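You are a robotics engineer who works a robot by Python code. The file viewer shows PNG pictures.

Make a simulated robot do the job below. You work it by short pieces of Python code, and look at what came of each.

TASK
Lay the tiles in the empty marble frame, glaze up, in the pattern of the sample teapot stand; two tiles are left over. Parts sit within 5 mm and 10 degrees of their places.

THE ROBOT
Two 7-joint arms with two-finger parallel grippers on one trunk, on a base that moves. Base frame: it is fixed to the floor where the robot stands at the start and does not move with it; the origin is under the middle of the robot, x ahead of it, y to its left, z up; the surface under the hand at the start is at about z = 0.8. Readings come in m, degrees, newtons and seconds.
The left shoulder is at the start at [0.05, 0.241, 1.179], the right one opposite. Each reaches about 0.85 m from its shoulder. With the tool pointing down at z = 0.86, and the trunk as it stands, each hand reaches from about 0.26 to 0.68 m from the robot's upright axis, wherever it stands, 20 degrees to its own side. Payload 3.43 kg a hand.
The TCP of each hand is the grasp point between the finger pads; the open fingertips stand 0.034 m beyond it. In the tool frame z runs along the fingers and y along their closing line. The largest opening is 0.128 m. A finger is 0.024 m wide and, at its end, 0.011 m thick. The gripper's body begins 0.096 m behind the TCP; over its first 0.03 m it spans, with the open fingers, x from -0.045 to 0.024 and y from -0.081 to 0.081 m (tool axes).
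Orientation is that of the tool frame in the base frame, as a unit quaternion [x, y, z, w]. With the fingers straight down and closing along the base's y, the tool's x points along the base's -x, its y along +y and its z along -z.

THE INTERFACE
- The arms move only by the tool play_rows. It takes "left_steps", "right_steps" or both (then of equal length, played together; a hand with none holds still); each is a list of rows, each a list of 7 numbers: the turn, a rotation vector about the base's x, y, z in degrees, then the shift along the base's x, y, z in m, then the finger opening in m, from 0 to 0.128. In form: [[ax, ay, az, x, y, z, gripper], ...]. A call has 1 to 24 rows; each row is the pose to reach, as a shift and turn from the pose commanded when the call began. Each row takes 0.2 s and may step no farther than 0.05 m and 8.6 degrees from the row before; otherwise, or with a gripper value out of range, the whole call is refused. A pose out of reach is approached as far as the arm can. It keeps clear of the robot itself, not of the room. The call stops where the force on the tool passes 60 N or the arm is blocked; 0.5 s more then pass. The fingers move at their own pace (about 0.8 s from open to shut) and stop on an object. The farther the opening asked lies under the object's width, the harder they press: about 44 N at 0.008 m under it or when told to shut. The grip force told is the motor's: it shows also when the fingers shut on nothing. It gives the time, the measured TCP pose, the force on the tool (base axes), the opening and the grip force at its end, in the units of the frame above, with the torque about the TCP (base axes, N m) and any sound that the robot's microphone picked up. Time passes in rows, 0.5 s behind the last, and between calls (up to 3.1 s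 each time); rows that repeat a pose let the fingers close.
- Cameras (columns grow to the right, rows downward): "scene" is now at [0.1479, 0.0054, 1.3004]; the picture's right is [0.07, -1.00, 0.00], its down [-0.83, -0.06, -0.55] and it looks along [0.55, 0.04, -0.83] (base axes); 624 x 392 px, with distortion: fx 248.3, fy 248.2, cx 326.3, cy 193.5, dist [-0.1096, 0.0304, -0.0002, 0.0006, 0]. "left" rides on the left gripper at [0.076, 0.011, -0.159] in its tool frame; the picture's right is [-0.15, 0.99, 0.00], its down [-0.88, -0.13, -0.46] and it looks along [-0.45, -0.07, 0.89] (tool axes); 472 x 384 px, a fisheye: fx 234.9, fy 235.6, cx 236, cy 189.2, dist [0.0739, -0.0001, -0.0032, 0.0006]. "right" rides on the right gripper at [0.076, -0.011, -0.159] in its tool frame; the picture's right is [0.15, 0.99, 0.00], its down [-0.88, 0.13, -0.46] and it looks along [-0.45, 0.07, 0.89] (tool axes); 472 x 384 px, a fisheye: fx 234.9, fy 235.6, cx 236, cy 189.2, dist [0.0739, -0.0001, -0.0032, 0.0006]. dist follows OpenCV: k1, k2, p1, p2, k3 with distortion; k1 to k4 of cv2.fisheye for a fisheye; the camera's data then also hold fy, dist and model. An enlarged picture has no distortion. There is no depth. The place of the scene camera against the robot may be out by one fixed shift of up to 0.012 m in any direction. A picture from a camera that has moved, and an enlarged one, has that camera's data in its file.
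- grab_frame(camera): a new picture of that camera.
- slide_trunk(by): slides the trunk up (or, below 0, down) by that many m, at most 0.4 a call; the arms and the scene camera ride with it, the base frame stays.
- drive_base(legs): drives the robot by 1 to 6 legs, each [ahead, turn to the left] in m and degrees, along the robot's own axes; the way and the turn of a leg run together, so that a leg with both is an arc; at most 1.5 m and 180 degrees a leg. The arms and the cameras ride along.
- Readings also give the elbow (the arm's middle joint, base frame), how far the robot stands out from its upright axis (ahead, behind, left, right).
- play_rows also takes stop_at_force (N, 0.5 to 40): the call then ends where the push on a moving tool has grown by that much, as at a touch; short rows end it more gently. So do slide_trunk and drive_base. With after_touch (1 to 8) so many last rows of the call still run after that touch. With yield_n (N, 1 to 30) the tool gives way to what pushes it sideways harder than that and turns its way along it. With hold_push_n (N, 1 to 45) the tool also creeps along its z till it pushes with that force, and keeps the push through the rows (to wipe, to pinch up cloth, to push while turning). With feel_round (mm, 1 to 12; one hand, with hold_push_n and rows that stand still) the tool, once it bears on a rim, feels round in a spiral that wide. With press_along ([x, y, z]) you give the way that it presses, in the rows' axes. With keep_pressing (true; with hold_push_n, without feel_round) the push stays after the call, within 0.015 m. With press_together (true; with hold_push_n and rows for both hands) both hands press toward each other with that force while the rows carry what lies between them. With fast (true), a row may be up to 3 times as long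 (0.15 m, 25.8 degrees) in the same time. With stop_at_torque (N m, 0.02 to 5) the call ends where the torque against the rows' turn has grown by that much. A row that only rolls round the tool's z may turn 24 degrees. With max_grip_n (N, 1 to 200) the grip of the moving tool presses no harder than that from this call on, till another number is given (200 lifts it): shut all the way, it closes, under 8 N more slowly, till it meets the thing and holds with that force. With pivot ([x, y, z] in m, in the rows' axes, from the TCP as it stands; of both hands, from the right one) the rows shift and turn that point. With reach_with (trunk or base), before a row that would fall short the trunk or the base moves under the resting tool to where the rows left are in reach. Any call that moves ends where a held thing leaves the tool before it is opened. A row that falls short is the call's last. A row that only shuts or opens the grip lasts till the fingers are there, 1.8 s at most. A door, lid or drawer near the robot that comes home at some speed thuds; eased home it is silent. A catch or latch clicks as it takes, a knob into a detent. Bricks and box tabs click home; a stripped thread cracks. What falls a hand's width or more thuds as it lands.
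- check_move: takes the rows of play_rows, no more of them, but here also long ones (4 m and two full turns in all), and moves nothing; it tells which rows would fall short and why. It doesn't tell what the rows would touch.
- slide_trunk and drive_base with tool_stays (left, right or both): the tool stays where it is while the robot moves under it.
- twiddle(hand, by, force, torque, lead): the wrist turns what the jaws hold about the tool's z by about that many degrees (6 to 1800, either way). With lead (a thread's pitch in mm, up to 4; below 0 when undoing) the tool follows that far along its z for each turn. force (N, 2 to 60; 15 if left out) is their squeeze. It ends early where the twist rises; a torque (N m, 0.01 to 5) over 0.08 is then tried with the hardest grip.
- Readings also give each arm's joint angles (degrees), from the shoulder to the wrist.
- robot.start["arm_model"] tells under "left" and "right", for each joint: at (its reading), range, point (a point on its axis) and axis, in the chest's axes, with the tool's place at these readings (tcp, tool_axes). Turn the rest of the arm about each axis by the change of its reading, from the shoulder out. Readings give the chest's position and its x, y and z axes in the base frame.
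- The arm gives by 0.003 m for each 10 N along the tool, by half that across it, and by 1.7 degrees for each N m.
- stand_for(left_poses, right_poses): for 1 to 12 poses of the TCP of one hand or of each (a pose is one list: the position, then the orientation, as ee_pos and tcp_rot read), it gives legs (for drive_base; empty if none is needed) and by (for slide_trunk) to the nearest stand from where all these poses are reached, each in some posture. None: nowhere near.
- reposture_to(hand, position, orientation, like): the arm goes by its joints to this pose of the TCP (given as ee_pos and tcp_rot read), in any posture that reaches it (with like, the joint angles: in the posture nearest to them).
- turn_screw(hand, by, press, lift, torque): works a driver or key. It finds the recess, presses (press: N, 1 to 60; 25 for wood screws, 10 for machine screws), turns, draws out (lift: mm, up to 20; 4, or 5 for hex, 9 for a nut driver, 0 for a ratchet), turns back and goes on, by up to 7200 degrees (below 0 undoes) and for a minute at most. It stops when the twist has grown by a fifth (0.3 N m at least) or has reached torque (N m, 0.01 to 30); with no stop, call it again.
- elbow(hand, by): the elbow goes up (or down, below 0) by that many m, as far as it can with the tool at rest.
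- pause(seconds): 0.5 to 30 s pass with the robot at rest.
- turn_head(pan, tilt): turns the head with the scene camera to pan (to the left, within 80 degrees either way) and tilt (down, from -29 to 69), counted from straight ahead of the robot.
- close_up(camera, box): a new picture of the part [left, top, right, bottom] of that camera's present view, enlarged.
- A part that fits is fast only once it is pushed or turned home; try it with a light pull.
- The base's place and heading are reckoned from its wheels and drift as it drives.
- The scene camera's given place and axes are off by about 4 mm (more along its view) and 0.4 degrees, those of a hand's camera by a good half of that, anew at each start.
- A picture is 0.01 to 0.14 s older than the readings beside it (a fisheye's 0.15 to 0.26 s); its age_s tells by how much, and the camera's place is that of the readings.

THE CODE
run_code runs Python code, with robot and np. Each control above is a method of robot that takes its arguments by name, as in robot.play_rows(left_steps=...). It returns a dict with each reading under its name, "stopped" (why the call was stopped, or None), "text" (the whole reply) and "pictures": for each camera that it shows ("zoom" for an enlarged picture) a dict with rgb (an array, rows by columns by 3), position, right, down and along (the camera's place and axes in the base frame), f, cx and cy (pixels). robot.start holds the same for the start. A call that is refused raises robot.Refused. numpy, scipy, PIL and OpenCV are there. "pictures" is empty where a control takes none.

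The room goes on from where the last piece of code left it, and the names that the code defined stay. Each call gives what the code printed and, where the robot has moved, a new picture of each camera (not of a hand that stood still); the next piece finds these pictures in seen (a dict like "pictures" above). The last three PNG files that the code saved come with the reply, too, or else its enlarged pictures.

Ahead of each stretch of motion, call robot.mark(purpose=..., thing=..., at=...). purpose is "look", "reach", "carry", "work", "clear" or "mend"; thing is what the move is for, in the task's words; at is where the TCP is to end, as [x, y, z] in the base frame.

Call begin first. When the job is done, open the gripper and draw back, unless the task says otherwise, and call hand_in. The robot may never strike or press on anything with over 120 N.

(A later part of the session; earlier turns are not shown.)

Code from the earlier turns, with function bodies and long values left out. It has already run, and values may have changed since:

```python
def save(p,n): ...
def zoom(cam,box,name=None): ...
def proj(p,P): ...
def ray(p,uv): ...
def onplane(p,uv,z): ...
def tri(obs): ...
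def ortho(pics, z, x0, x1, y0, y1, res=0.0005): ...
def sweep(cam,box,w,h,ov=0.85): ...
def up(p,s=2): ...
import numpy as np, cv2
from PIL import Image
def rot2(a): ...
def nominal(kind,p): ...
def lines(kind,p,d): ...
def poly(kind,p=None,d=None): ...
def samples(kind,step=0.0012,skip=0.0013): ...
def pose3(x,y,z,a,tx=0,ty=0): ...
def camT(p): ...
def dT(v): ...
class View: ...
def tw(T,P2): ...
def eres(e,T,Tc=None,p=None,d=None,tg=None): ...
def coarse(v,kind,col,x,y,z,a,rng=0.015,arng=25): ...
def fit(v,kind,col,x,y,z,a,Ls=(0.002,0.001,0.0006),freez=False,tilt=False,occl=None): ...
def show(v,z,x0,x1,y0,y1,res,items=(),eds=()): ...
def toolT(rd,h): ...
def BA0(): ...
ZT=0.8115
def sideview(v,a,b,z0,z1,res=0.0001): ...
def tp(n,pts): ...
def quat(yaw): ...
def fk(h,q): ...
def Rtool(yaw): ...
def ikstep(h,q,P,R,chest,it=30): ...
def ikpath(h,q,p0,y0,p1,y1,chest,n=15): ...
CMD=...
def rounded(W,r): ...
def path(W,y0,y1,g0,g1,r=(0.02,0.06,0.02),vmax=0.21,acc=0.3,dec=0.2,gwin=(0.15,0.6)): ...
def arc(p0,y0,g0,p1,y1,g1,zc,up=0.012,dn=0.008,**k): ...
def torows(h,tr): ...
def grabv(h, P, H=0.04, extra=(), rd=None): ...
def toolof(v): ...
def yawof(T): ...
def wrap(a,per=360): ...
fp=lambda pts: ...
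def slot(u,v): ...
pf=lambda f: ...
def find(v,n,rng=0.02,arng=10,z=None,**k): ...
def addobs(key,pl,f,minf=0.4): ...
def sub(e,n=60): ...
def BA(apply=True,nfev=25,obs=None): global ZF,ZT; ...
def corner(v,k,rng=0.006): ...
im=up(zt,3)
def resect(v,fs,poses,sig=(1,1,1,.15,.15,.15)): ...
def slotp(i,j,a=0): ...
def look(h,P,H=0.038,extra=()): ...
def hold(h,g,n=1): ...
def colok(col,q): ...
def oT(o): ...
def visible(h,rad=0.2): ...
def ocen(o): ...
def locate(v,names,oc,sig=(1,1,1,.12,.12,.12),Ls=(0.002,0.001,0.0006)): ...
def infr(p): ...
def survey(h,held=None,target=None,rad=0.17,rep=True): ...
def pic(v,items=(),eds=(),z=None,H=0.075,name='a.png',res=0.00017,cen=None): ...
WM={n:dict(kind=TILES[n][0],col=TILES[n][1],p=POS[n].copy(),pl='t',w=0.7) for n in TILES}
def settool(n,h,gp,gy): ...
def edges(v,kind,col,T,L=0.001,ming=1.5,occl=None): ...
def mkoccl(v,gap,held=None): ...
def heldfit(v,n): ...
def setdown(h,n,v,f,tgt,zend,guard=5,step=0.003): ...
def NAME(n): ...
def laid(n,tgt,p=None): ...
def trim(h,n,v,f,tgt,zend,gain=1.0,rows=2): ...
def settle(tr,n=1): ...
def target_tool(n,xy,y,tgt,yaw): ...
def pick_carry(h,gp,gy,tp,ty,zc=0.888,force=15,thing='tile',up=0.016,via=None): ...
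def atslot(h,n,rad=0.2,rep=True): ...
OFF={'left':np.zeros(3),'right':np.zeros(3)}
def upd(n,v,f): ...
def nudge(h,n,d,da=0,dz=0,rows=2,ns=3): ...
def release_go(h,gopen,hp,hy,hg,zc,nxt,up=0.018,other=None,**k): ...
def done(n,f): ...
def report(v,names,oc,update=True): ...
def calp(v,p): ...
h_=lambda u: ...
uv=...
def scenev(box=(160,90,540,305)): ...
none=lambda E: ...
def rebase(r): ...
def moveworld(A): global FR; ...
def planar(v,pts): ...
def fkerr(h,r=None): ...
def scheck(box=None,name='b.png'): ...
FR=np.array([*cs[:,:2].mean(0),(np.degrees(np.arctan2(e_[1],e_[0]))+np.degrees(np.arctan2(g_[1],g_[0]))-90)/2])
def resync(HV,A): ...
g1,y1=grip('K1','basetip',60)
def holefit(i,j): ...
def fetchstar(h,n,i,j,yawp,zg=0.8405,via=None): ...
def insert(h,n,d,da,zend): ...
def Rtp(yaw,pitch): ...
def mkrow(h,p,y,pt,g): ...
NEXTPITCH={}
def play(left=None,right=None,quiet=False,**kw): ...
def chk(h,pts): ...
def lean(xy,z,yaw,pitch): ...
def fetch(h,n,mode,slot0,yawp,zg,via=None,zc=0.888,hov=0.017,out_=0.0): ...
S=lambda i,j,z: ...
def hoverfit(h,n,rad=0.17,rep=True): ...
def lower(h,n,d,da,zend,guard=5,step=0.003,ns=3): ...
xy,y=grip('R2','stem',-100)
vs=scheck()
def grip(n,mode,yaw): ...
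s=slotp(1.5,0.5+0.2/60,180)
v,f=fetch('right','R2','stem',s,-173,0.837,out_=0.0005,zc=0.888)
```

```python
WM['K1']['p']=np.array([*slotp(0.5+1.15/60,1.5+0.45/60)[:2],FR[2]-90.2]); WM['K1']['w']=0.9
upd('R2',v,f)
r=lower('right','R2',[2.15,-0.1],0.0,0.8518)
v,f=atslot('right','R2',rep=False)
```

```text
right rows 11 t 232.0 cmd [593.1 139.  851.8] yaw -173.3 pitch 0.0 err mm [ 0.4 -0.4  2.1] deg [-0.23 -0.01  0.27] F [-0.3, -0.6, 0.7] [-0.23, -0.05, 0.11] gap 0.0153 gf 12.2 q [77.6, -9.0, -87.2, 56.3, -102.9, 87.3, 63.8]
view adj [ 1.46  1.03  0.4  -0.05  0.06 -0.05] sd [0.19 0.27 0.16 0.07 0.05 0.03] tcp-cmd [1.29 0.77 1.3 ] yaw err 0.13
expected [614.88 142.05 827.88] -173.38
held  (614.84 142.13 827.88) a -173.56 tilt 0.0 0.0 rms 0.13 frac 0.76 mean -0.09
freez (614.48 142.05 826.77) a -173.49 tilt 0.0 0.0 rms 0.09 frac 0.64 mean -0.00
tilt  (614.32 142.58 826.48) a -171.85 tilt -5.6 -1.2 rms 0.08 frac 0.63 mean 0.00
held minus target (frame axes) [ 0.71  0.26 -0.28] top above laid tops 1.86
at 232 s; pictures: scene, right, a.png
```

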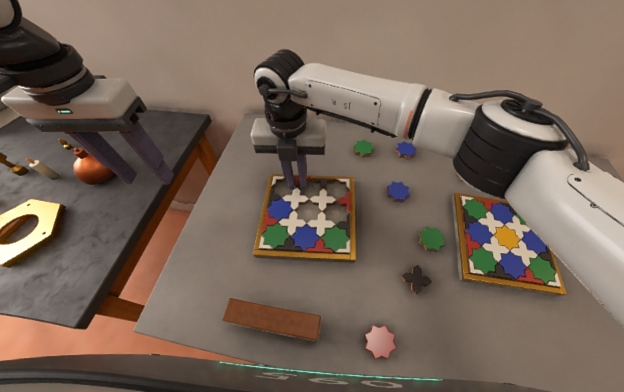

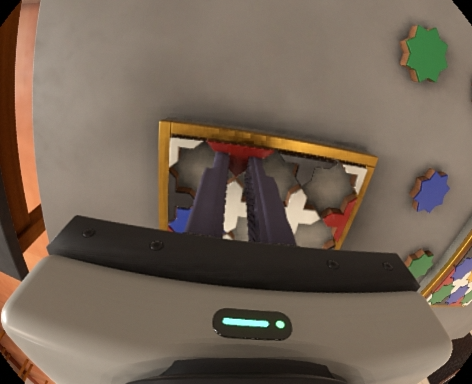

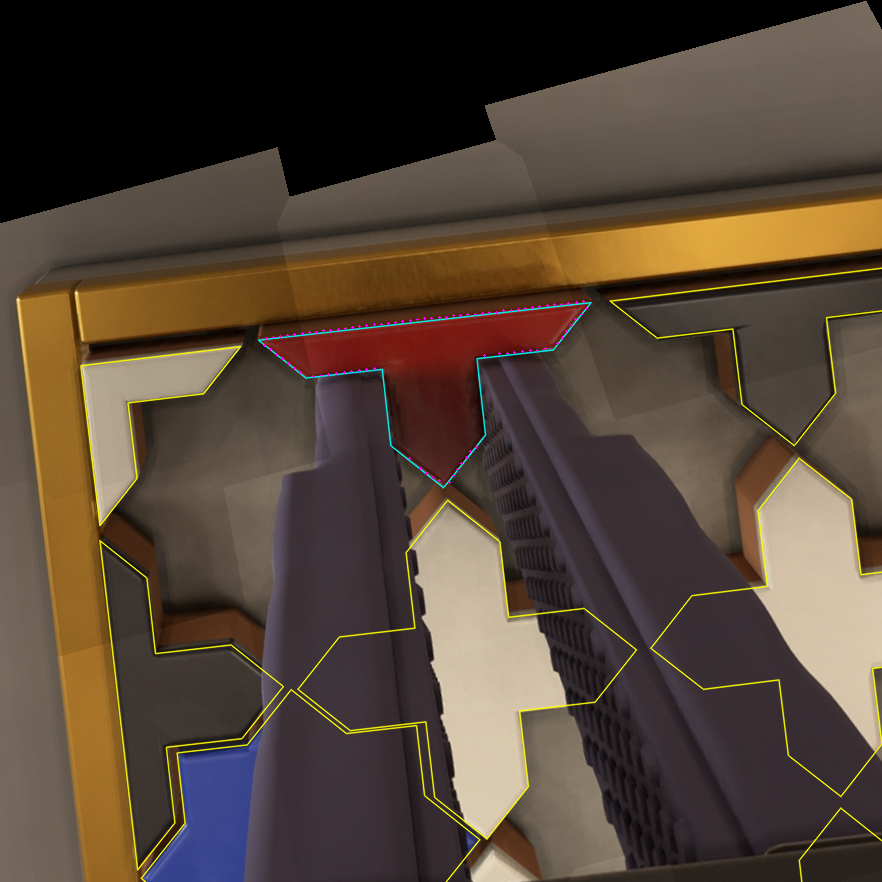

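```python
import inspect
np.set_printoptions(precision=4,suppress=True)
print(CMD, OFF, NEXTPITCH)
for n,o in WM.items(): print(n,o['kind'],o.get('col'),o['pl'],o['p'])
```

```text
{'left': {'p': array([0.4704, 0.3671, 0.9906]), 'yaw': np.float64(8.447599698366533), 'g': 0.061, 'pitch': 0.0}, 'right': {'p': array([0.5931, 0.139 , 0.8518]), 'yaw': -173.272267764351, 'g': 0.0, 'pitch': np.float64(0.0)}} {'left': array([ 0.    ,  0.    , -0.0003]), 'right': array([0.0003, 0.    , 0.0005])} {}
B1 star blue f [0.5221 0.1613 6.5295]
B2 star blue t [ 0.7656 -0.1157 11.7249]
B3 star blue t [ 0.6241 -0.0942 28.8668]
B4 star blue f [0.4674 0.0933 5.6234]
G1 star green t [ 0.7512 -0.0026  1.7871]
G2 star green t [ 0.5131 -0.1666 21.7717]
G3 star green f [0.4746 0.0335 6.7194]
G4 star green f [0.4606 0.1543 6.6228]
Y star yellow t [ 0.7125 -0.2745  7.1166]
RS star red t [  0.3043  -0.0682 -13.8446]
W1 cross white f [0.5615 0.0747 7.059 ]
W2 cross white f [0.5543 0.1346 6.6451]
W3 cross white f [0.4947 0.1268 6.6084]
W4 cross white f [0.502  0.0678 6.5511]
KC cross black t [ 0.4218 -0.1317 -4.4262]
R1 half red f [ 0.5685  0.0141 97.0785]
R2 half red t [  0.6563  -0.1628 -99.188 ]
R3 half red f [0.4407 0.0608 6.3067]
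R4 half red f [  0.4878   0.1871 -83.2307]
K1 half black f [  0.5482   0.1947 -83.4723]
K2 half black f [   0.6211    0.0825 -173.1002]
K3 half black f [ 0.5089  0.0083 96.6238]
K4 half black f [0.4345 0.1195 6.9074]
c0 corner white f [0.449  0.0011 6.8987]
c1 corner white f [ 0.6278  0.0222 96.7731]
c2 corner white f [  0.6067   0.2012 186.8519]
c3 corner white f [  0.4278   0.1802 276.7716]
at 232 s; pictures: none, as the robot has not moved
```

```python
b=robot.grab_frame(camera='scene')['pictures']['scene']
Image.fromarray(b['rgb']).resize((1248,784),Image.LANCZOS).save('a.png')
b=robot.grab_frame(camera='right')['pictures']['right']
Image.fromarray(b['rgb']).resize((944,768),Image.LANCZOS).save('b.png')
```

```text
at 232 s; pictures: a.png, b.png
```

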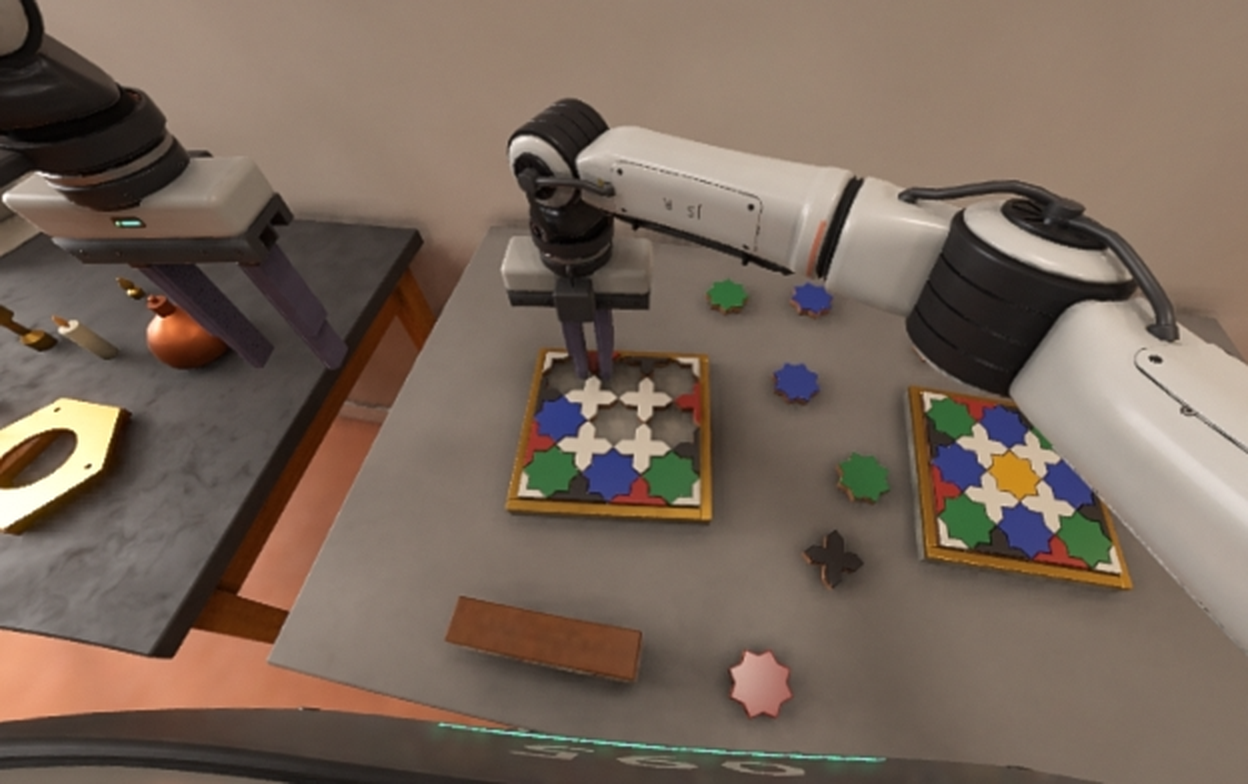

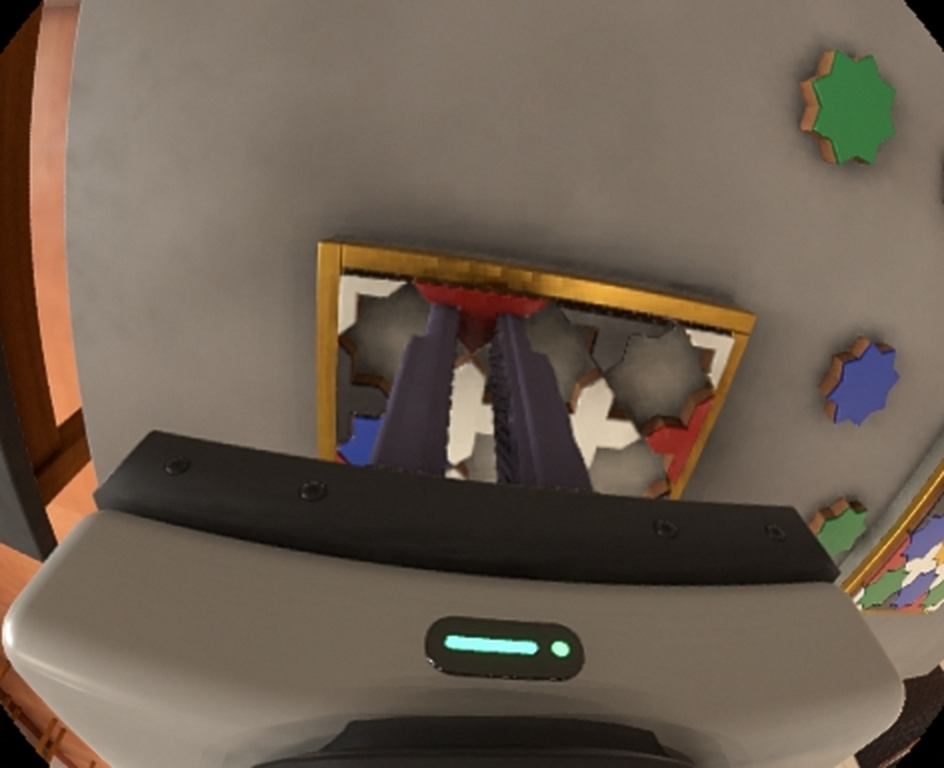

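```python
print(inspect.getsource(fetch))
b=robot.grab_frame(camera='scene')['pictures']['scene']
uv=proj(b,np.array([[x,y,ZT] for x in(0.42,0.68) for y in(-0.28,-0.02)])); lo=uv.min(0); hi=uv.max(0)
vs=View('scene',sweep('scene',[lo[0],lo[1],hi[0],hi[1]],104,65)); vs.fits={}
x0,x1,y0,y1,s=0.42,0.68,-0.28,-0.02,0.0003
im=np.ascontiguousarray(show(vs,ZT,x0,x1,y0,y1,s))
def px(p): return (int((y1-p[1])/s),int((x1-p[0])/s))
for n,yw in (('G2',-136),('B3',-84)):
    xy,y=grip(n,'star',yw); print(n,xy,y)
    for sg in(-1,1):
        Q=[xy+rot2(y)@[a,sg*b_] for a,b_ in((-.012,.034),(.012,.034),(.012,.047),(-.012,.047))]
        cv2.polylines(im,[np.array([px(q) for q in Q])],True,(255,255,0),1)
Image.fromarray(im).save('a.png')
```

```text
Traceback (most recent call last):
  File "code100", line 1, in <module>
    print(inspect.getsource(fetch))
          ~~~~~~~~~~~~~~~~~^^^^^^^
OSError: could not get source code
at 232 s; pictures: none, as the robot has not moved
```

```python
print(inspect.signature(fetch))
b=robot.grab_frame(camera='scene')['pictures']['scene']
uv=proj(b,np.array([[x,y,ZT] for x in(0.42,0.68) for y in(-0.28,-0.02)])); lo=uv.min(0); hi=uv.max(0)
vs=View('scene',sweep('scene',[lo[0],lo[1],hi[0],hi[1]],104,65)); vs.fits={}
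x0,x1,y0,y1,s=0.42,0.68,-0.28,-0.02,0.0003
im=np.ascontiguousarray(show(vs,ZT,x0,x1,y0,y1,s))
def px(p): return (int((y1-p[1])/s),int((x1-p[0])/s))
for n,yw in (('G2',-136),('B3',-84)):
    xy,y=grip(n,'star',yw); print(n,xy,y)
    for sg in(-1,1):
        Q=[xy+rot2(y)@[a,sg*b_] for a,b_ in((-.012,.034),(.012,.034),(.012,.047),(-.012,.047))]
        cv2.polylines(im,[np.array([px(q) for q in Q])],True,(255,255,0),1)
Image.fromarray(im).save('a.png')
```

```text
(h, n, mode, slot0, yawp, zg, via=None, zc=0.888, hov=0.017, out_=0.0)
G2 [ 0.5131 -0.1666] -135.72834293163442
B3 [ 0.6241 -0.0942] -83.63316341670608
at 232 s; pictures: a.png
```

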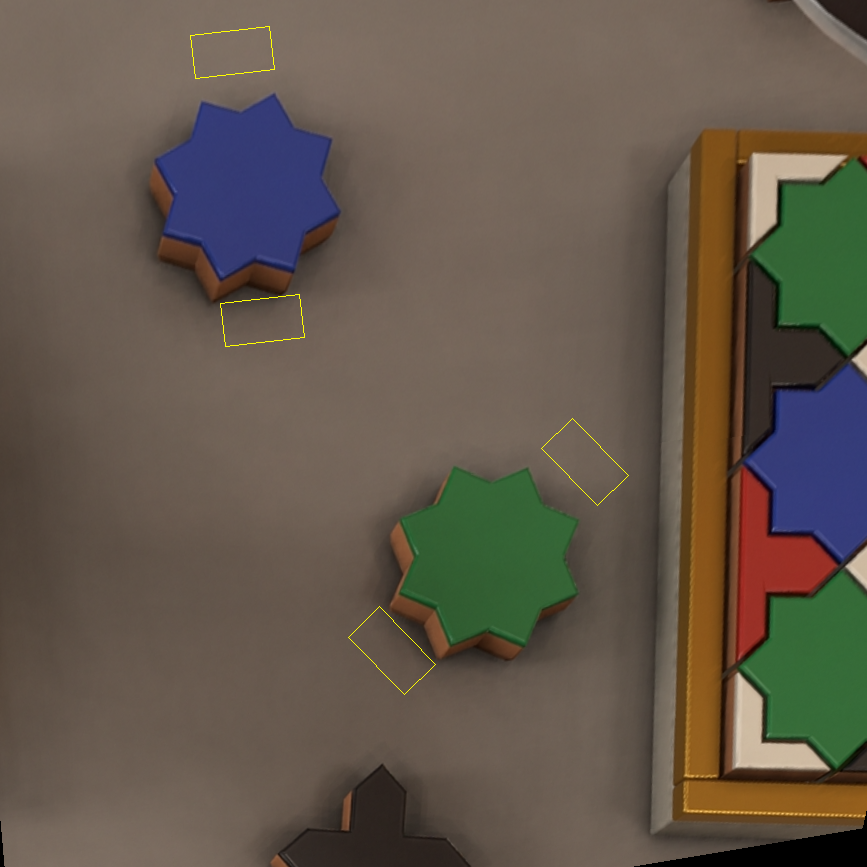

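```python
done('R2',f)
xy,y=grip('G2','star',-136)
r=release_go('right',0.024,np.array([*(xy-OFF['right'][:2]),0.864]),y,0.068,0.888,NAME('G2'),up=0.02,dec=0.13,vmax=0.19)
v,f=hoverfit('right','G2',rad=0.2)
```

```text
opened 0.0244 232.8
right rows 16 t 236.2 cmd [ 512.8 -166.6  864. ] yaw -135.7 pitch 0.0 err mm [-0.9  0.4  1. ] deg [-0.15  0.06  0.03] F [-0.1, 0.5, -0.2] None gap 0.0679 gf 0.0 q [75.0, 52.5, -87.2, 120.1, -102.5, 86.8, 28.9]
view adj [ 0.41  1.28 -0.12 -0.11  0.01  0.01] sd [0.3  0.27 0.15 0.06 0.08 0.03] tcp-cmd [0.11 1.1  0.28] yaw err -0.07
G2 (513.08 -166.61 811.81) a 21.71 tilt 0.0 0.0 rms 0.06 frac 1.00 mean -0.03 was [ 513.0857 -166.5941   21.7717]
at 236 s; pictures: scene, right, h.png
```

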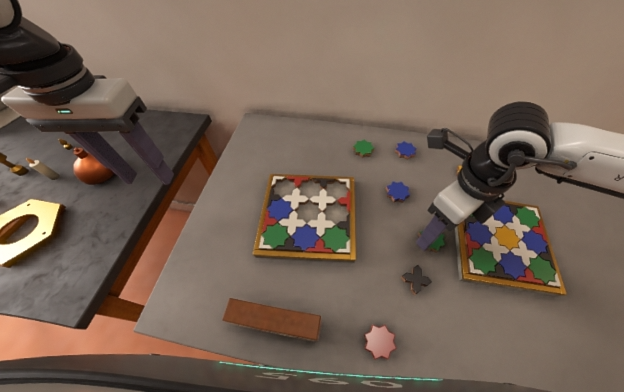

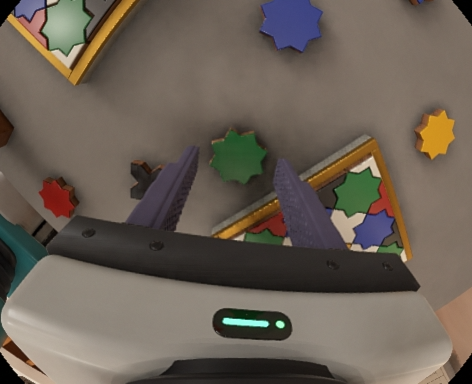

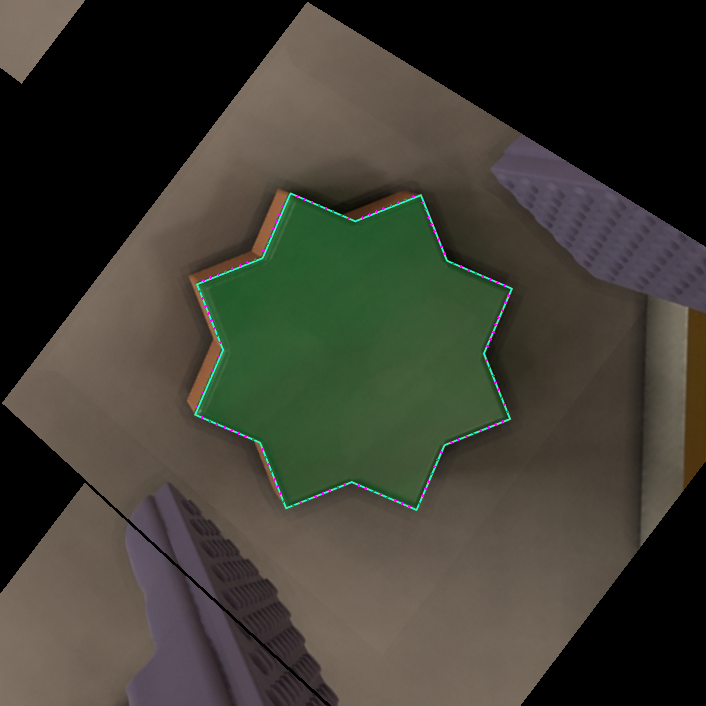

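```python
vs=scheck()
```

```text
scene adj [-1.02 -0.06 -0.72  0.02 -0.1  -0.04]
   B1 d [-0.43 -0.04  0.06] frac 0.79 rms 0.08 off slot [ 0.95  0.34 -0.13] 
   B4 d [-0.14  0.13  0.04] frac 0.84 rms 0.07 off slot [-1.03 -0.57 -1.06] 
   G3 d [-0.16  0.27 -0.06] frac 0.94 rms 0.05 off slot [-0.93 -0.79 -0.1 ] 
   G4 d [-0.03 -0.05  0.05] frac 0.98 rms 0.11 off slot [-0.54  0.49 -0.09] 
   W1 d [-0.04 -0.13  0.  ] frac 0.81 rms 0.13 off slot [ 0.29 -0.42  0.33] 
   W2 d [-0.38 -0.06  0.01] frac 0.74 rms 0.10 off slot [-0.15  0.09 -0.08] 
   W3 d [ 0.   -0.03  0.03] frac 0.88 rms 0.13 off slot [ 0.1  -0.73 -0.12] 
   W4 d [-0.04 -0.07  0.02] frac 0.92 rms 0.13 off slot [ 0.39 -0.23 -0.19] 
   R1 d [-0.1  -0.1  -0.16] frac 0.82 rms 0.06 off slot [ 0.08 -1.37  0.19] 
   R2 d [0.1  0.15 0.57] frac 0.70 rms 0.07 off slot [1.33 0.6  0.29] 
   R3 d [ 0.13 -0.06 -0.23] frac 1.00 rms 0.08 off slot [-1.13 -0.03 -0.68] 
   R4 d [ 0.4   0.04 -0.01] frac 0.75 rms 0.14 off slot [ 0.83 -0.03 -0.  ] 
   K1 d [-0.1  -0.03  0.01] frac 0.76 rms 0.07 off slot [ 1.05  0.43 -0.19] 
   K2 d [-0.63  0.07  0.04] frac 0.63 rms 0.07 off slot [-0.13  0.64  0.21] 
   K3 d [ 0.08 -0.44  0.04] frac 0.76 rms 0.09 off slot [ 0.36 -0.57 -0.1 ] 
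   K4 d [0.56 0.47 1.09] frac 0.69 rms 0.12 off slot [ 0.1  -0.49  1.24] (weak)
at 236 s; pictures: b.png
```

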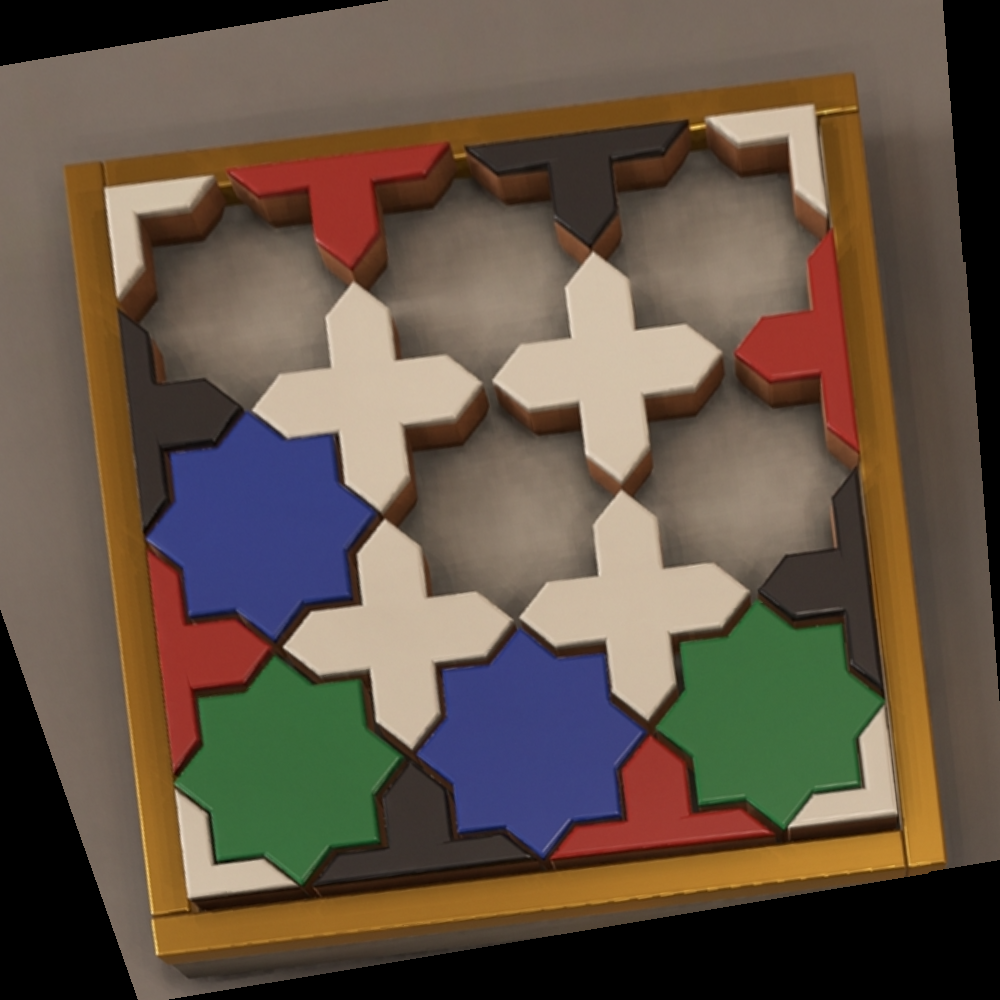

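```python
chk('right',[(np.array([*slotp(1,1)[:2],0.872]),-105.8,0.),(np.array([*slotp(1,1)[:2],0.862]),-105.8,0.)])
v,f=fetchstar('right','G2',1,1,-105); upd('G2',v,f)
```

```text
hole 1 1 best offset [0.53 0.03 0.05] min clearance 0.91 4
grip [ 0.5131 -0.1666  0.8405] -135.7930741526053 -> [0.5808 0.1679 0.8715] -105.73544450582213
right rows 5 t 238.7 cmd [ 512.8 -166.6  840. ] yaw -135.8 pitch 0.0 err mm [ 0.4  1.1 -0.6] deg [-0.04  0.11  0.1 ] F [0.4, 0.2, 0.4] None gap 0.0531 gf 12.4 q [72.4, 52.0, -88.6, 118.5, -105.6, 84.3, 28.4]
right rows 19 t 242.6 cmd [580.5 167.9 871. ] yaw -105.7 pitch 0.0 err mm [ 1.1  1.4 -0.8] deg [ 0.16 -0.02  0.05] F [-0.3, 0.0, -1.1] [0.24, -0.15, -1.18] gap 0.0529 gf 12.5 q [79.9, -13.9, -88.5, 52.3, -100.0, 86.9, -2.5]
view adj [ 1.83  0.12 -1.42  0.01  0.09 -0.04] sd [0.27 0.27 0.25 0.08 0.07 0.03] tcp-cmd [ 2.1   0.77 -1.55] yaw err 0.02
   B1 d [-0.55 -0.24  0.07] frac 0.38 rms 0.12 off slot [ 0.81  0.16 -0.13] (weak)
   G4 d [ 0.08 -0.06  0.05] frac 0.59 rms 0.07 off slot [-0.43  0.47 -0.08] 
   W2 d [-0.3   0.16  0.03] frac 0.41 rms 0.08 off slot [-0.04  0.3  -0.05] (weak)
   R4 d [-0.04  0.04 -0.11] frac 0.95 rms 0.10 off slot [ 0.39  0.01 -0.1 ] 
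   K1 d [-0.14  0.14 -0.02] frac 0.70 rms 0.11 off slot [ 1.03  0.61 -0.22] (weak)
   c2 d [ 0.02  0.98 -0.19] frac 0.65 rms 0.07 
   c3 d [-0.   -0.07  0.12] frac 0.76 rms 0.09 
expected [582.55 168.79 840.77] 51.78
held  (582.05 167.05 840.77) a 51.74 tilt 0.0 0.0 rms 0.10 frac 0.97 mean 0.07
freez (582.08 167.28 841.43) a 51.75 tilt 0.0 0.0 rms 0.06 frac 0.97 mean -0.00
tilt  (582.08 167.28 841.42) a 51.74 tilt -0.0 0.1 rms 0.06 frac 0.97 mean -0.00
held minus target (frame axes) [ 1.17 -0.96 -0.02] top above laid tops 14.75
at 243 s; pictures: scene, right, a.png
```

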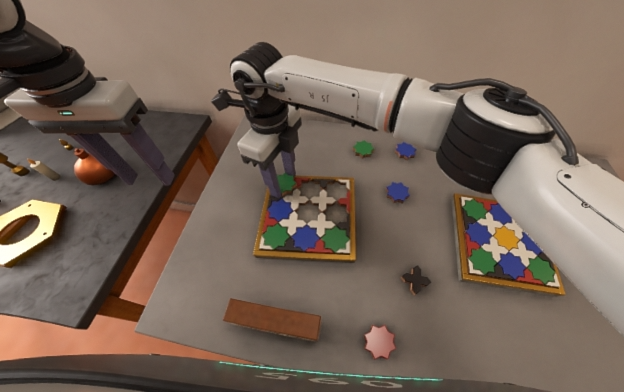

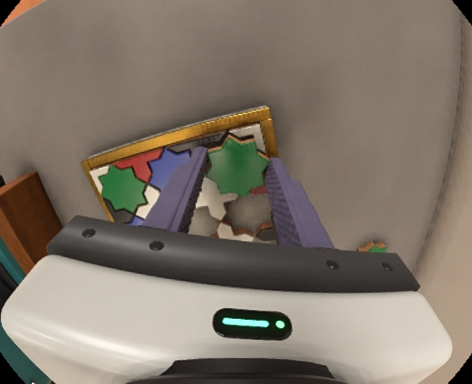

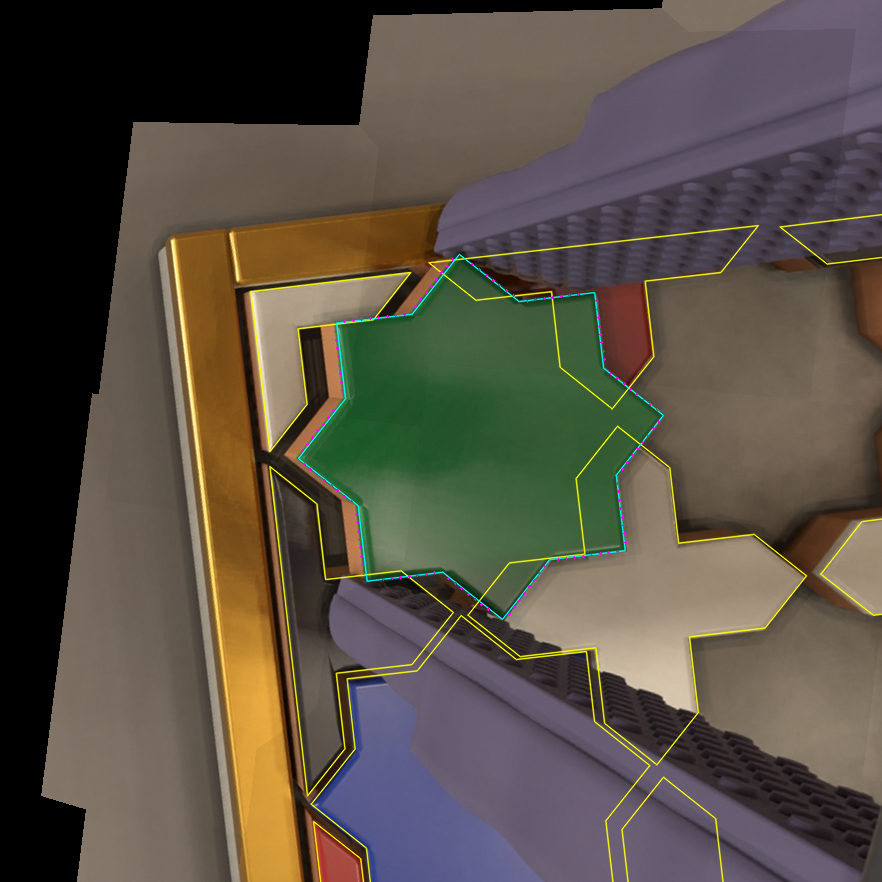

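```python
nudge('right','G2',[-1.05,1.45],dz=-1.8,rows=3,ns=2)
v,f=atslot('right','G2',rep=False); upd('G2',v,f)
```

```text
right rows 5 t 243.7 cmd [579.4 169.3 869.2] yaw -105.7 pitch 0.0 err mm [ 0.6  0.8 -0.9] deg [ 0.16 -0.02  0.05] F [-0.4, -0.6, -0.4] [0.06, -0.08, -0.11] gap 0.0529 gf 12.3 q [79.8, -14.0, -88.7, 52.3, -100.1, 86.8, -2.4]
fk [ 4.38  2.33 -0.93]
view adj [ 2.24  0.43 -0.45  0.05  0.11 -0.11] sd [0.27 0.28 0.26 0.08 0.07 0.03] tcp-cmd [ 2.36  0.21 -0.72] yaw err -0.03
expected [581.29 167.91 839.8 ] 51.69
held  (581.29 167.91 839.80) a 51.70 tilt 0.0 0.0 rms 0.09 frac 0.97 mean 0.07
freez (581.31 168.13 840.44) a 51.70 tilt 0.0 0.0 rms 0.06 frac 0.97 mean -0.00
tilt  (581.31 168.11 840.37) a 51.67 tilt -0.1 0.1 rms 0.06 frac 0.97 mean -0.00
held minus target (frame axes) [ 0.51 -0.03 -0.06] top above laid tops 13.78
at 244 s; pictures: scene, a.png
```

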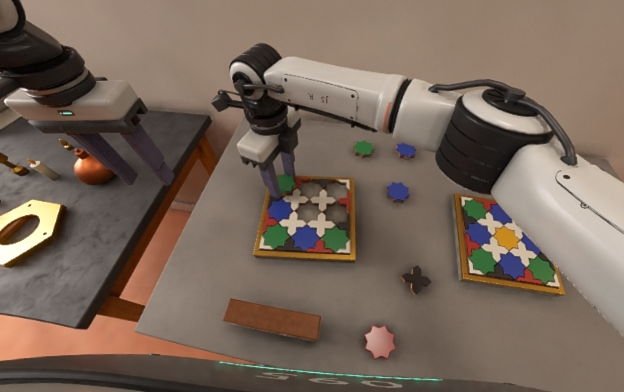

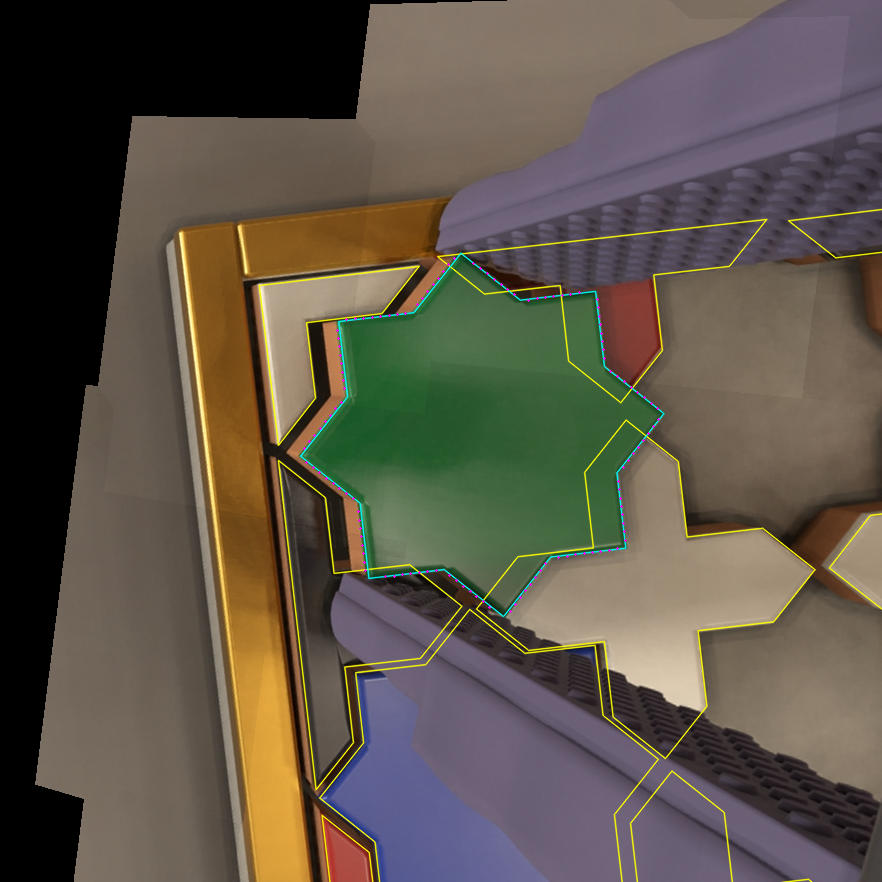

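```python
r=insert('right','G2',[-0.4,0.0],0,0.8627)
v,f=atslot('right','G2',rep=False)
```

```text
right rows 6 t 245.1 cmd [579.  169.3 862.7] yaw -105.7 pitch 0.0 err mm [1.1 0.1 2.2] deg [ 0.16 -0.02  0.05] F [-0.6, 0.0, -1.4] [-0.26, -0.21, -0.26] gap 0.0529 gf 11.8 q [79.3, -14.1, -89.0, 52.2, -100.4, 86.3, -2.4]
[-0.26, -0.21, -0.26]
view adj [ 2.3   0.14  0.16 -0.01  0.1  -0.1 ] sd [0.27 0.28 0.24 0.08 0.07 0.03] tcp-cmd [1.92 0.23 0.52] yaw err -0.05
expected [580.42 167.91 834.54] 51.68
held  (580.42 167.91 834.54) a 51.68 tilt 0.0 0.0 rms 0.11 frac 0.97 mean 0.08
freez (580.46 168.17 835.30) a 51.69 tilt 0.0 0.0 rms 0.07 frac 0.97 mean -0.00
tilt  (580.46 168.18 835.33) a 51.69 tilt 0.0 -0.0 rms 0.07 frac 0.97 mean -0.00
held minus target (frame axes) [-0.34  0.07 -0.08] top above laid tops 8.52
at 245 s; pictures: scene, right, a.png
```

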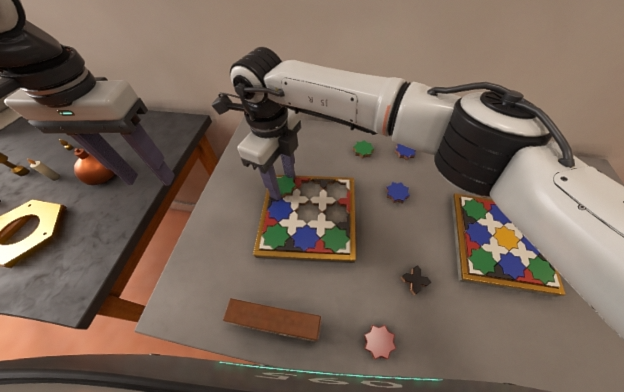

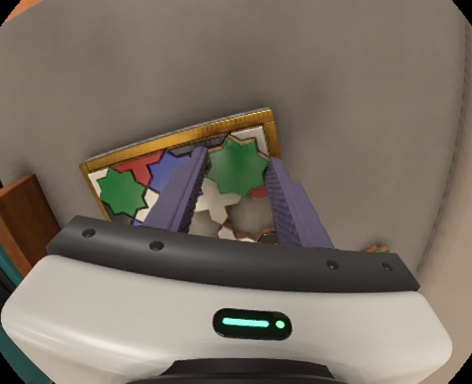

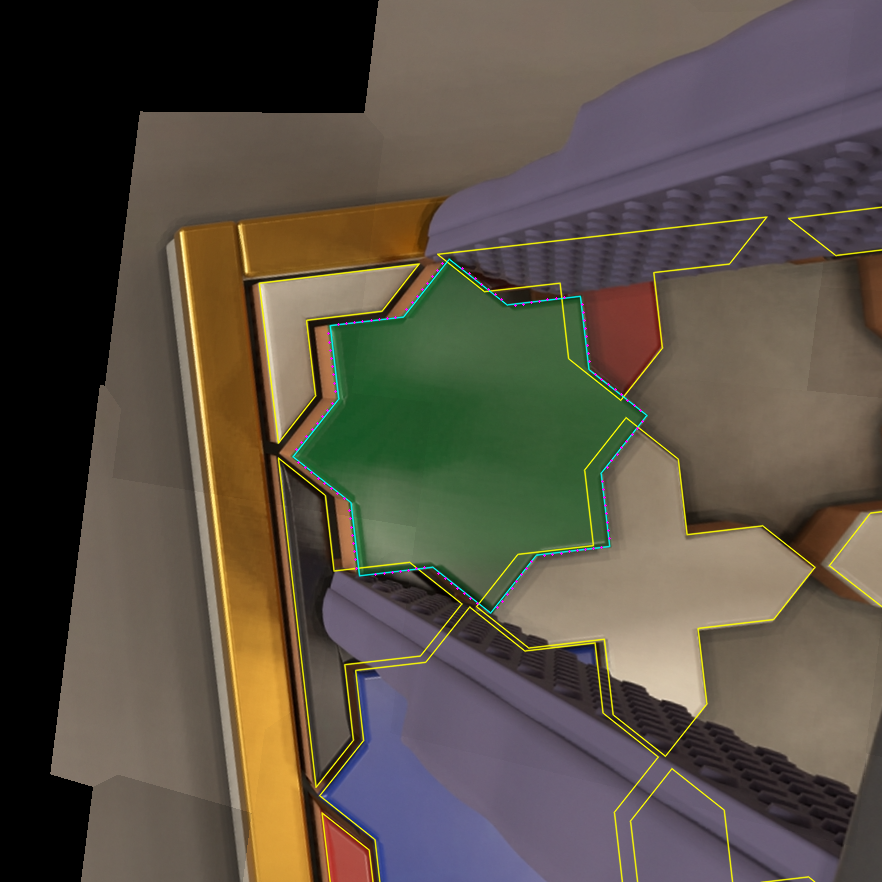

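```python
done('G2',f)
xy,y=grip('B3','star',-84)
r=release_go('right',0.061,np.array([*(xy-OFF['right'][:2]),0.864]),y,0.068,0.886,NAME('B3'),up=0.008,dec=0.13,vmax=0.19)
v,f=hoverfit('right','B3',rad=0.2)
vs=scheck()
```

```text
opened 0.0607 245.7
right rows 14 t 248.6 cmd [623.8 -94.2 864. ] yaw -83.6 pitch 0.0 err mm [ 0.3 -0.4  1.8] deg [ 0.09 -0.08 -0.29] F [-0.7, -0.8, -0.8] None gap 0.0679 gf 0.0 q [79.6, 32.1, -88.6, 89.2, -98.7, 85.5, -33.3]
view adj [ 0.18 -0.52  2.68 -0.09 -0.02  0.12] sd [0.16 0.24 0.06 0.07 0.03 0.02] tcp-cmd [ 0.51 -0.65  2.8 ] yaw err -0.28
B3 (624.14 -94.07 811.81) a 28.84 tilt 0.0 0.0 rms 0.06 frac 1.00 mean -0.03 was [624.0708 -94.2482  28.8668]
scene adj [-0.83  0.04 -0.44 -0.   -0.08 -0.03]
   B1 d [-0.47 -0.04  0.04] frac 0.82 rms 0.07 off slot [ 0.91  0.35 -0.16] 
   B4 d [-0.12  0.1   0.03] frac 0.84 rms 0.07 off slot [-1.02 -0.6  -1.07] 
   G2 d [0.02 0.58 0.13] frac 0.81 rms 0.11 off slot [0.14 0.67 0.08] 
   G3 d [-0.15  0.21 -0.08] frac 0.98 rms 0.07 off slot [-0.92 -0.85 -0.12] 
   G4 d [-0.03 -0.04  0.01] frac 0.96 rms 0.11 off slot [-0.54  0.49 -0.13] 
   W1 d [-0.04 -0.14  0.04] frac 0.78 rms 0.11 off slot [ 0.28 -0.43  0.37] 
   W2 d [-0.38 -0.07  0.04] frac 0.75 rms 0.10 off slot [-0.14  0.08 -0.04] 
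   W3 d [-0.02 -0.06 -0.06] frac 0.86 rms 0.12 off slot [ 0.07 -0.76 -0.21] 
   W4 d [-0.06 -0.11 -0.07] frac 0.90 rms 0.13 off slot [ 0.38 -0.27 -0.28] 
   R1 d [-0.08 -0.14 -0.15] frac 0.83 rms 0.10 off slot [ 0.09 -1.41  0.2 ] 
   R2 d [0.09 0.11 0.51] frac 0.59 rms 0.07 off slot [1.32 0.56 0.23] 
   R3 d [ 0.17 -0.11 -0.17] frac 1.00 rms 0.09 off slot [-1.09 -0.08 -0.63] 
   R4 d [ 0.44  0.05 -0.02] frac 0.65 rms 0.10 off slot [ 0.87 -0.03 -0.01] 
   K1 d [0.65 0.08 0.07] frac 0.70 rms 0.12 off slot [ 1.81  0.45 -0.13] (weak)
   K2 d [-0.65 -0.02  0.1 ] frac 0.62 rms 0.06 off slot [-0.16  0.55  0.27] 
   K3 d [ 0.06 -0.49 -0.03] frac 0.78 rms 0.11 off slot [ 0.33 -0.62 -0.17] (weak)
   K4 d [0.6  0.48 1.03] frac 0.71 rms 0.12 off slot [ 0.14 -0.49  1.17] (weak)
at 249 s; pictures: scene, right, h.png, b.png
```

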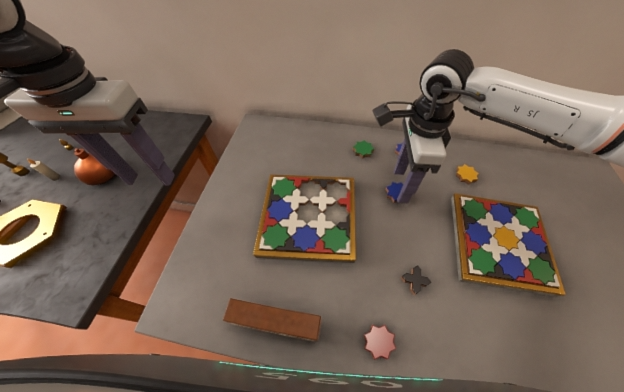

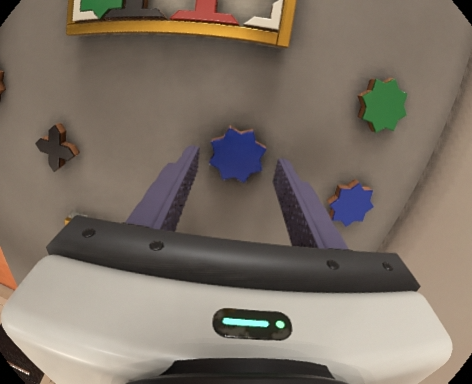

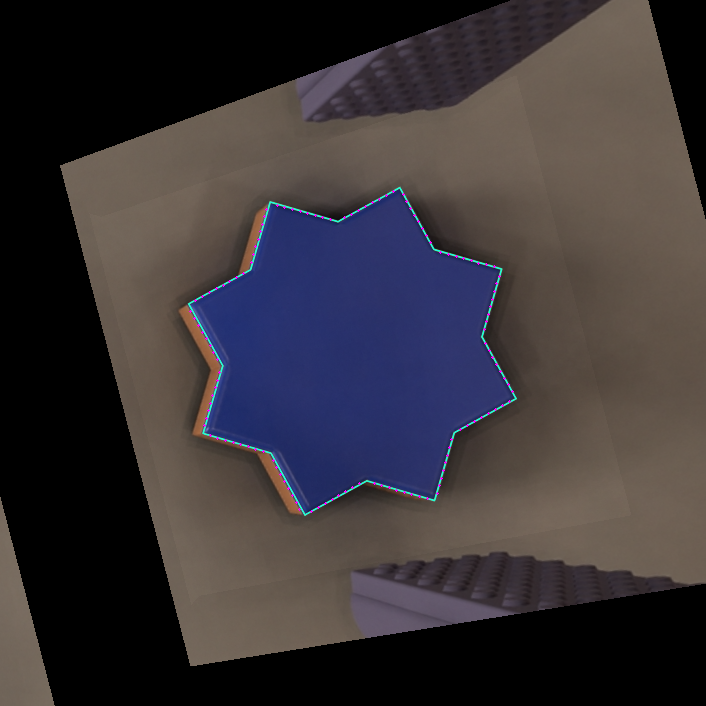

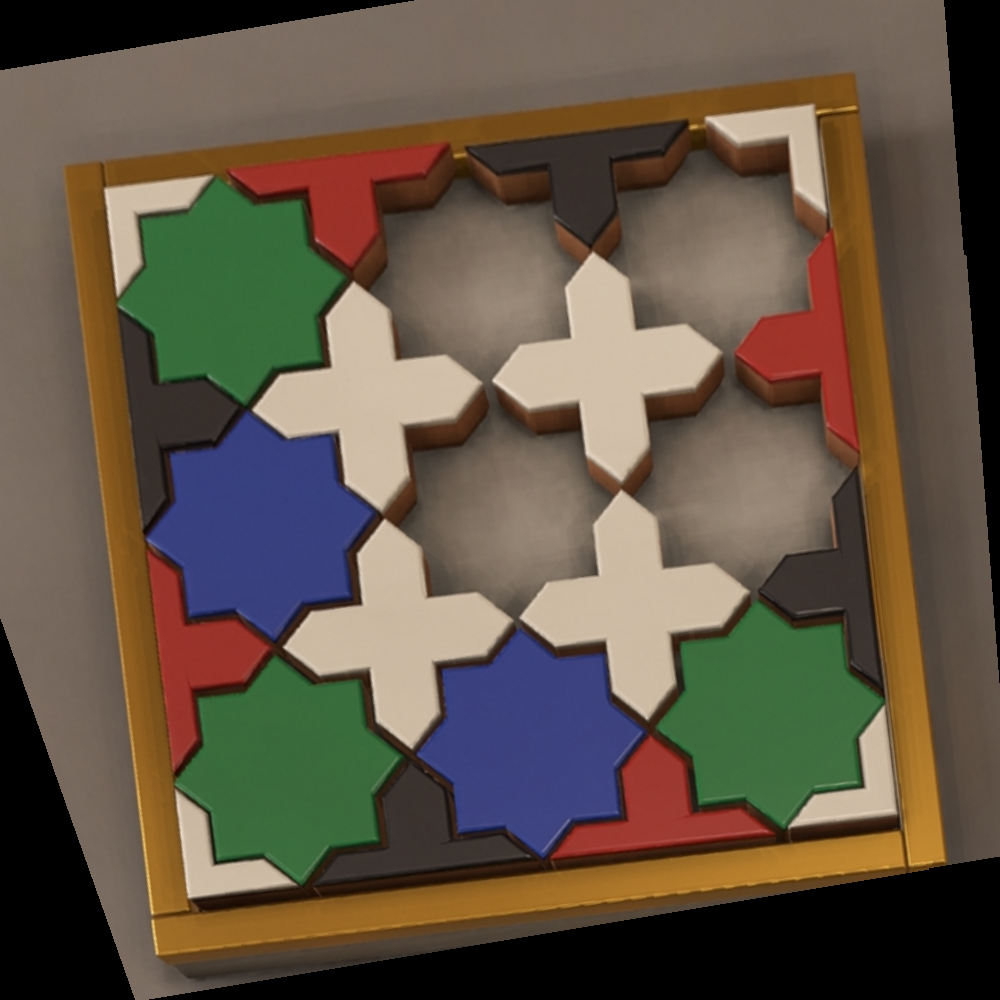

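```python
WM['G2']['p'][:2]+=rot2(FR[2])@np.array([0.0002,0.0004])
v,f=fetchstar('right','B3',0,-1,-60); upd('B3',v,f)
```

```text
hole 0 -1 best offset [ 0.41 -0.3  -0.19] min clearance 1.24 4
grip [ 0.6241 -0.0941  0.8405] -83.65850954776161 -> [0.5352 0.0414 0.8715] -60.91517995576555
right rows 5 t 251.6 cmd [623.8 -94.1 840. ] yaw -83.7 pitch 0.0 err mm [-0.8  0.3  0.3] deg [0.16 0.01 0.31] F [-0.1, 0.2, 0.0] None gap 0.0529 gf 12.8 q [77.3, 31.2, -89.8, 87.6, -100.5, 83.1, -34.2]
right rows 14 t 254.5 cmd [534.9  41.4 871. ] yaw -60.9 pitch 0.0 err mm [ 0.3 -0.7  1. ] deg [ 0.1  -0.06 -0.01] F [-0.1, -0.2, -0.6] [0.37, 0.5, -0.22] gap 0.0529 gf 12.1 q [79.9, 13.7, -90.3, 93.7, -100.0, 87.7, -33.4]
view adj [ 0.41  0.52  0.34 -0.02 -0.06 -0.01] sd [0.21 0.15 0.06 0.04 0.06 0.01] tcp-cmd [0.75 0.25 0.7 ] yaw err -0.05
   B1 d [-0.37 -0.09 -0.04] frac 0.98 rms 0.05 off slot [ 1.01  0.28 -0.24] 
   B4 d [0.02 0.16 0.02] frac 0.98 rms 0.04 off slot [-0.87 -0.56 -1.08] 
   G2 d [-0.16  0.14  0.03] frac 0.94 rms 0.13 off slot [ 0.12  0.65 -0.02] 
   G3 d [-0.04  0.32 -0.07] frac 0.86 rms 0.14 off slot [-0.81 -0.76 -0.11] 
   G4 d [ 0.03 -0.03  0.  ] frac 0.59 rms 0.03 off slot [-0.47  0.49 -0.13] 
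   W1 d [-0.08 -0.06 -0.06] frac 0.67 rms 0.10 off slot [ 0.25 -0.34  0.27] 
   W2 d [-0.33 -0.11  0.04] frac 1.00 rms 0.11 off slot [-0.1   0.04 -0.05] 
   W3 d [ 0.07 -0.06 -0.01] frac 1.00 rms 0.05 off slot [ 0.16 -0.76 -0.16] 
   W4 d [ 0.03 -0.05 -0.07] frac 1.00 rms 0.05 off slot [ 0.47 -0.22 -0.28] 
   R1 d [-0.23  0.28 -0.19] frac 0.56 rms 0.11 off slot [-0.01 -0.98  0.16] 
   R2 d [0.1  0.1  0.66] frac 0.84 rms 0.14 off slot [1.32 0.55 0.38] 
   R3 d [ 0.08 -0.17 -0.08] frac 1.00 rms 0.06 off slot [-1.19 -0.12 -0.53] 
   R4 d [ 0.03  0.05 -0.13] frac 0.68 rms 0.08 off slot [ 0.47  0.02 -0.12] 
   K1 d [ 0.93  0.14 -0.03] frac 0.74 rms 0.11 off slot [ 2.09  0.48 -0.23] (weak)
   K2 d [-0.69  0.09 -0.03] frac 0.66 rms 0.05 off slot [-0.18  0.66  0.14] 
   K4 d [-0.26  0.75 -0.22] frac 0.85 rms 0.09 off slot [-0.68 -0.12 -0.07] 
   c0 d [-0.1   0.11 -0.19] frac 0.95 rms 0.19 
   c2 d [ 0.13 -0.08 -0.18] frac 0.69 rms 0.10 
expected [535.65  41.78 843.02] 51.54
held  (536.12 40.97 843.02) a 51.28 tilt 0.0 0.0 rms 0.11 frac 0.97 mean -0.01
freez (536.07 41.02 843.19) a 51.32 tilt 0.0 0.0 rms 0.12 frac 0.98 mean -0.03
tilt  (536.24 40.85 842.44) a 51.17 tilt -1.0 -0.1 rms 0.08 frac 0.97 mean -0.00
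held minus target (frame axes) [ 0.88 -0.55 -0.3 ] top above laid tops 17.00
at 255 s; pictures: scene, right, a.png
```

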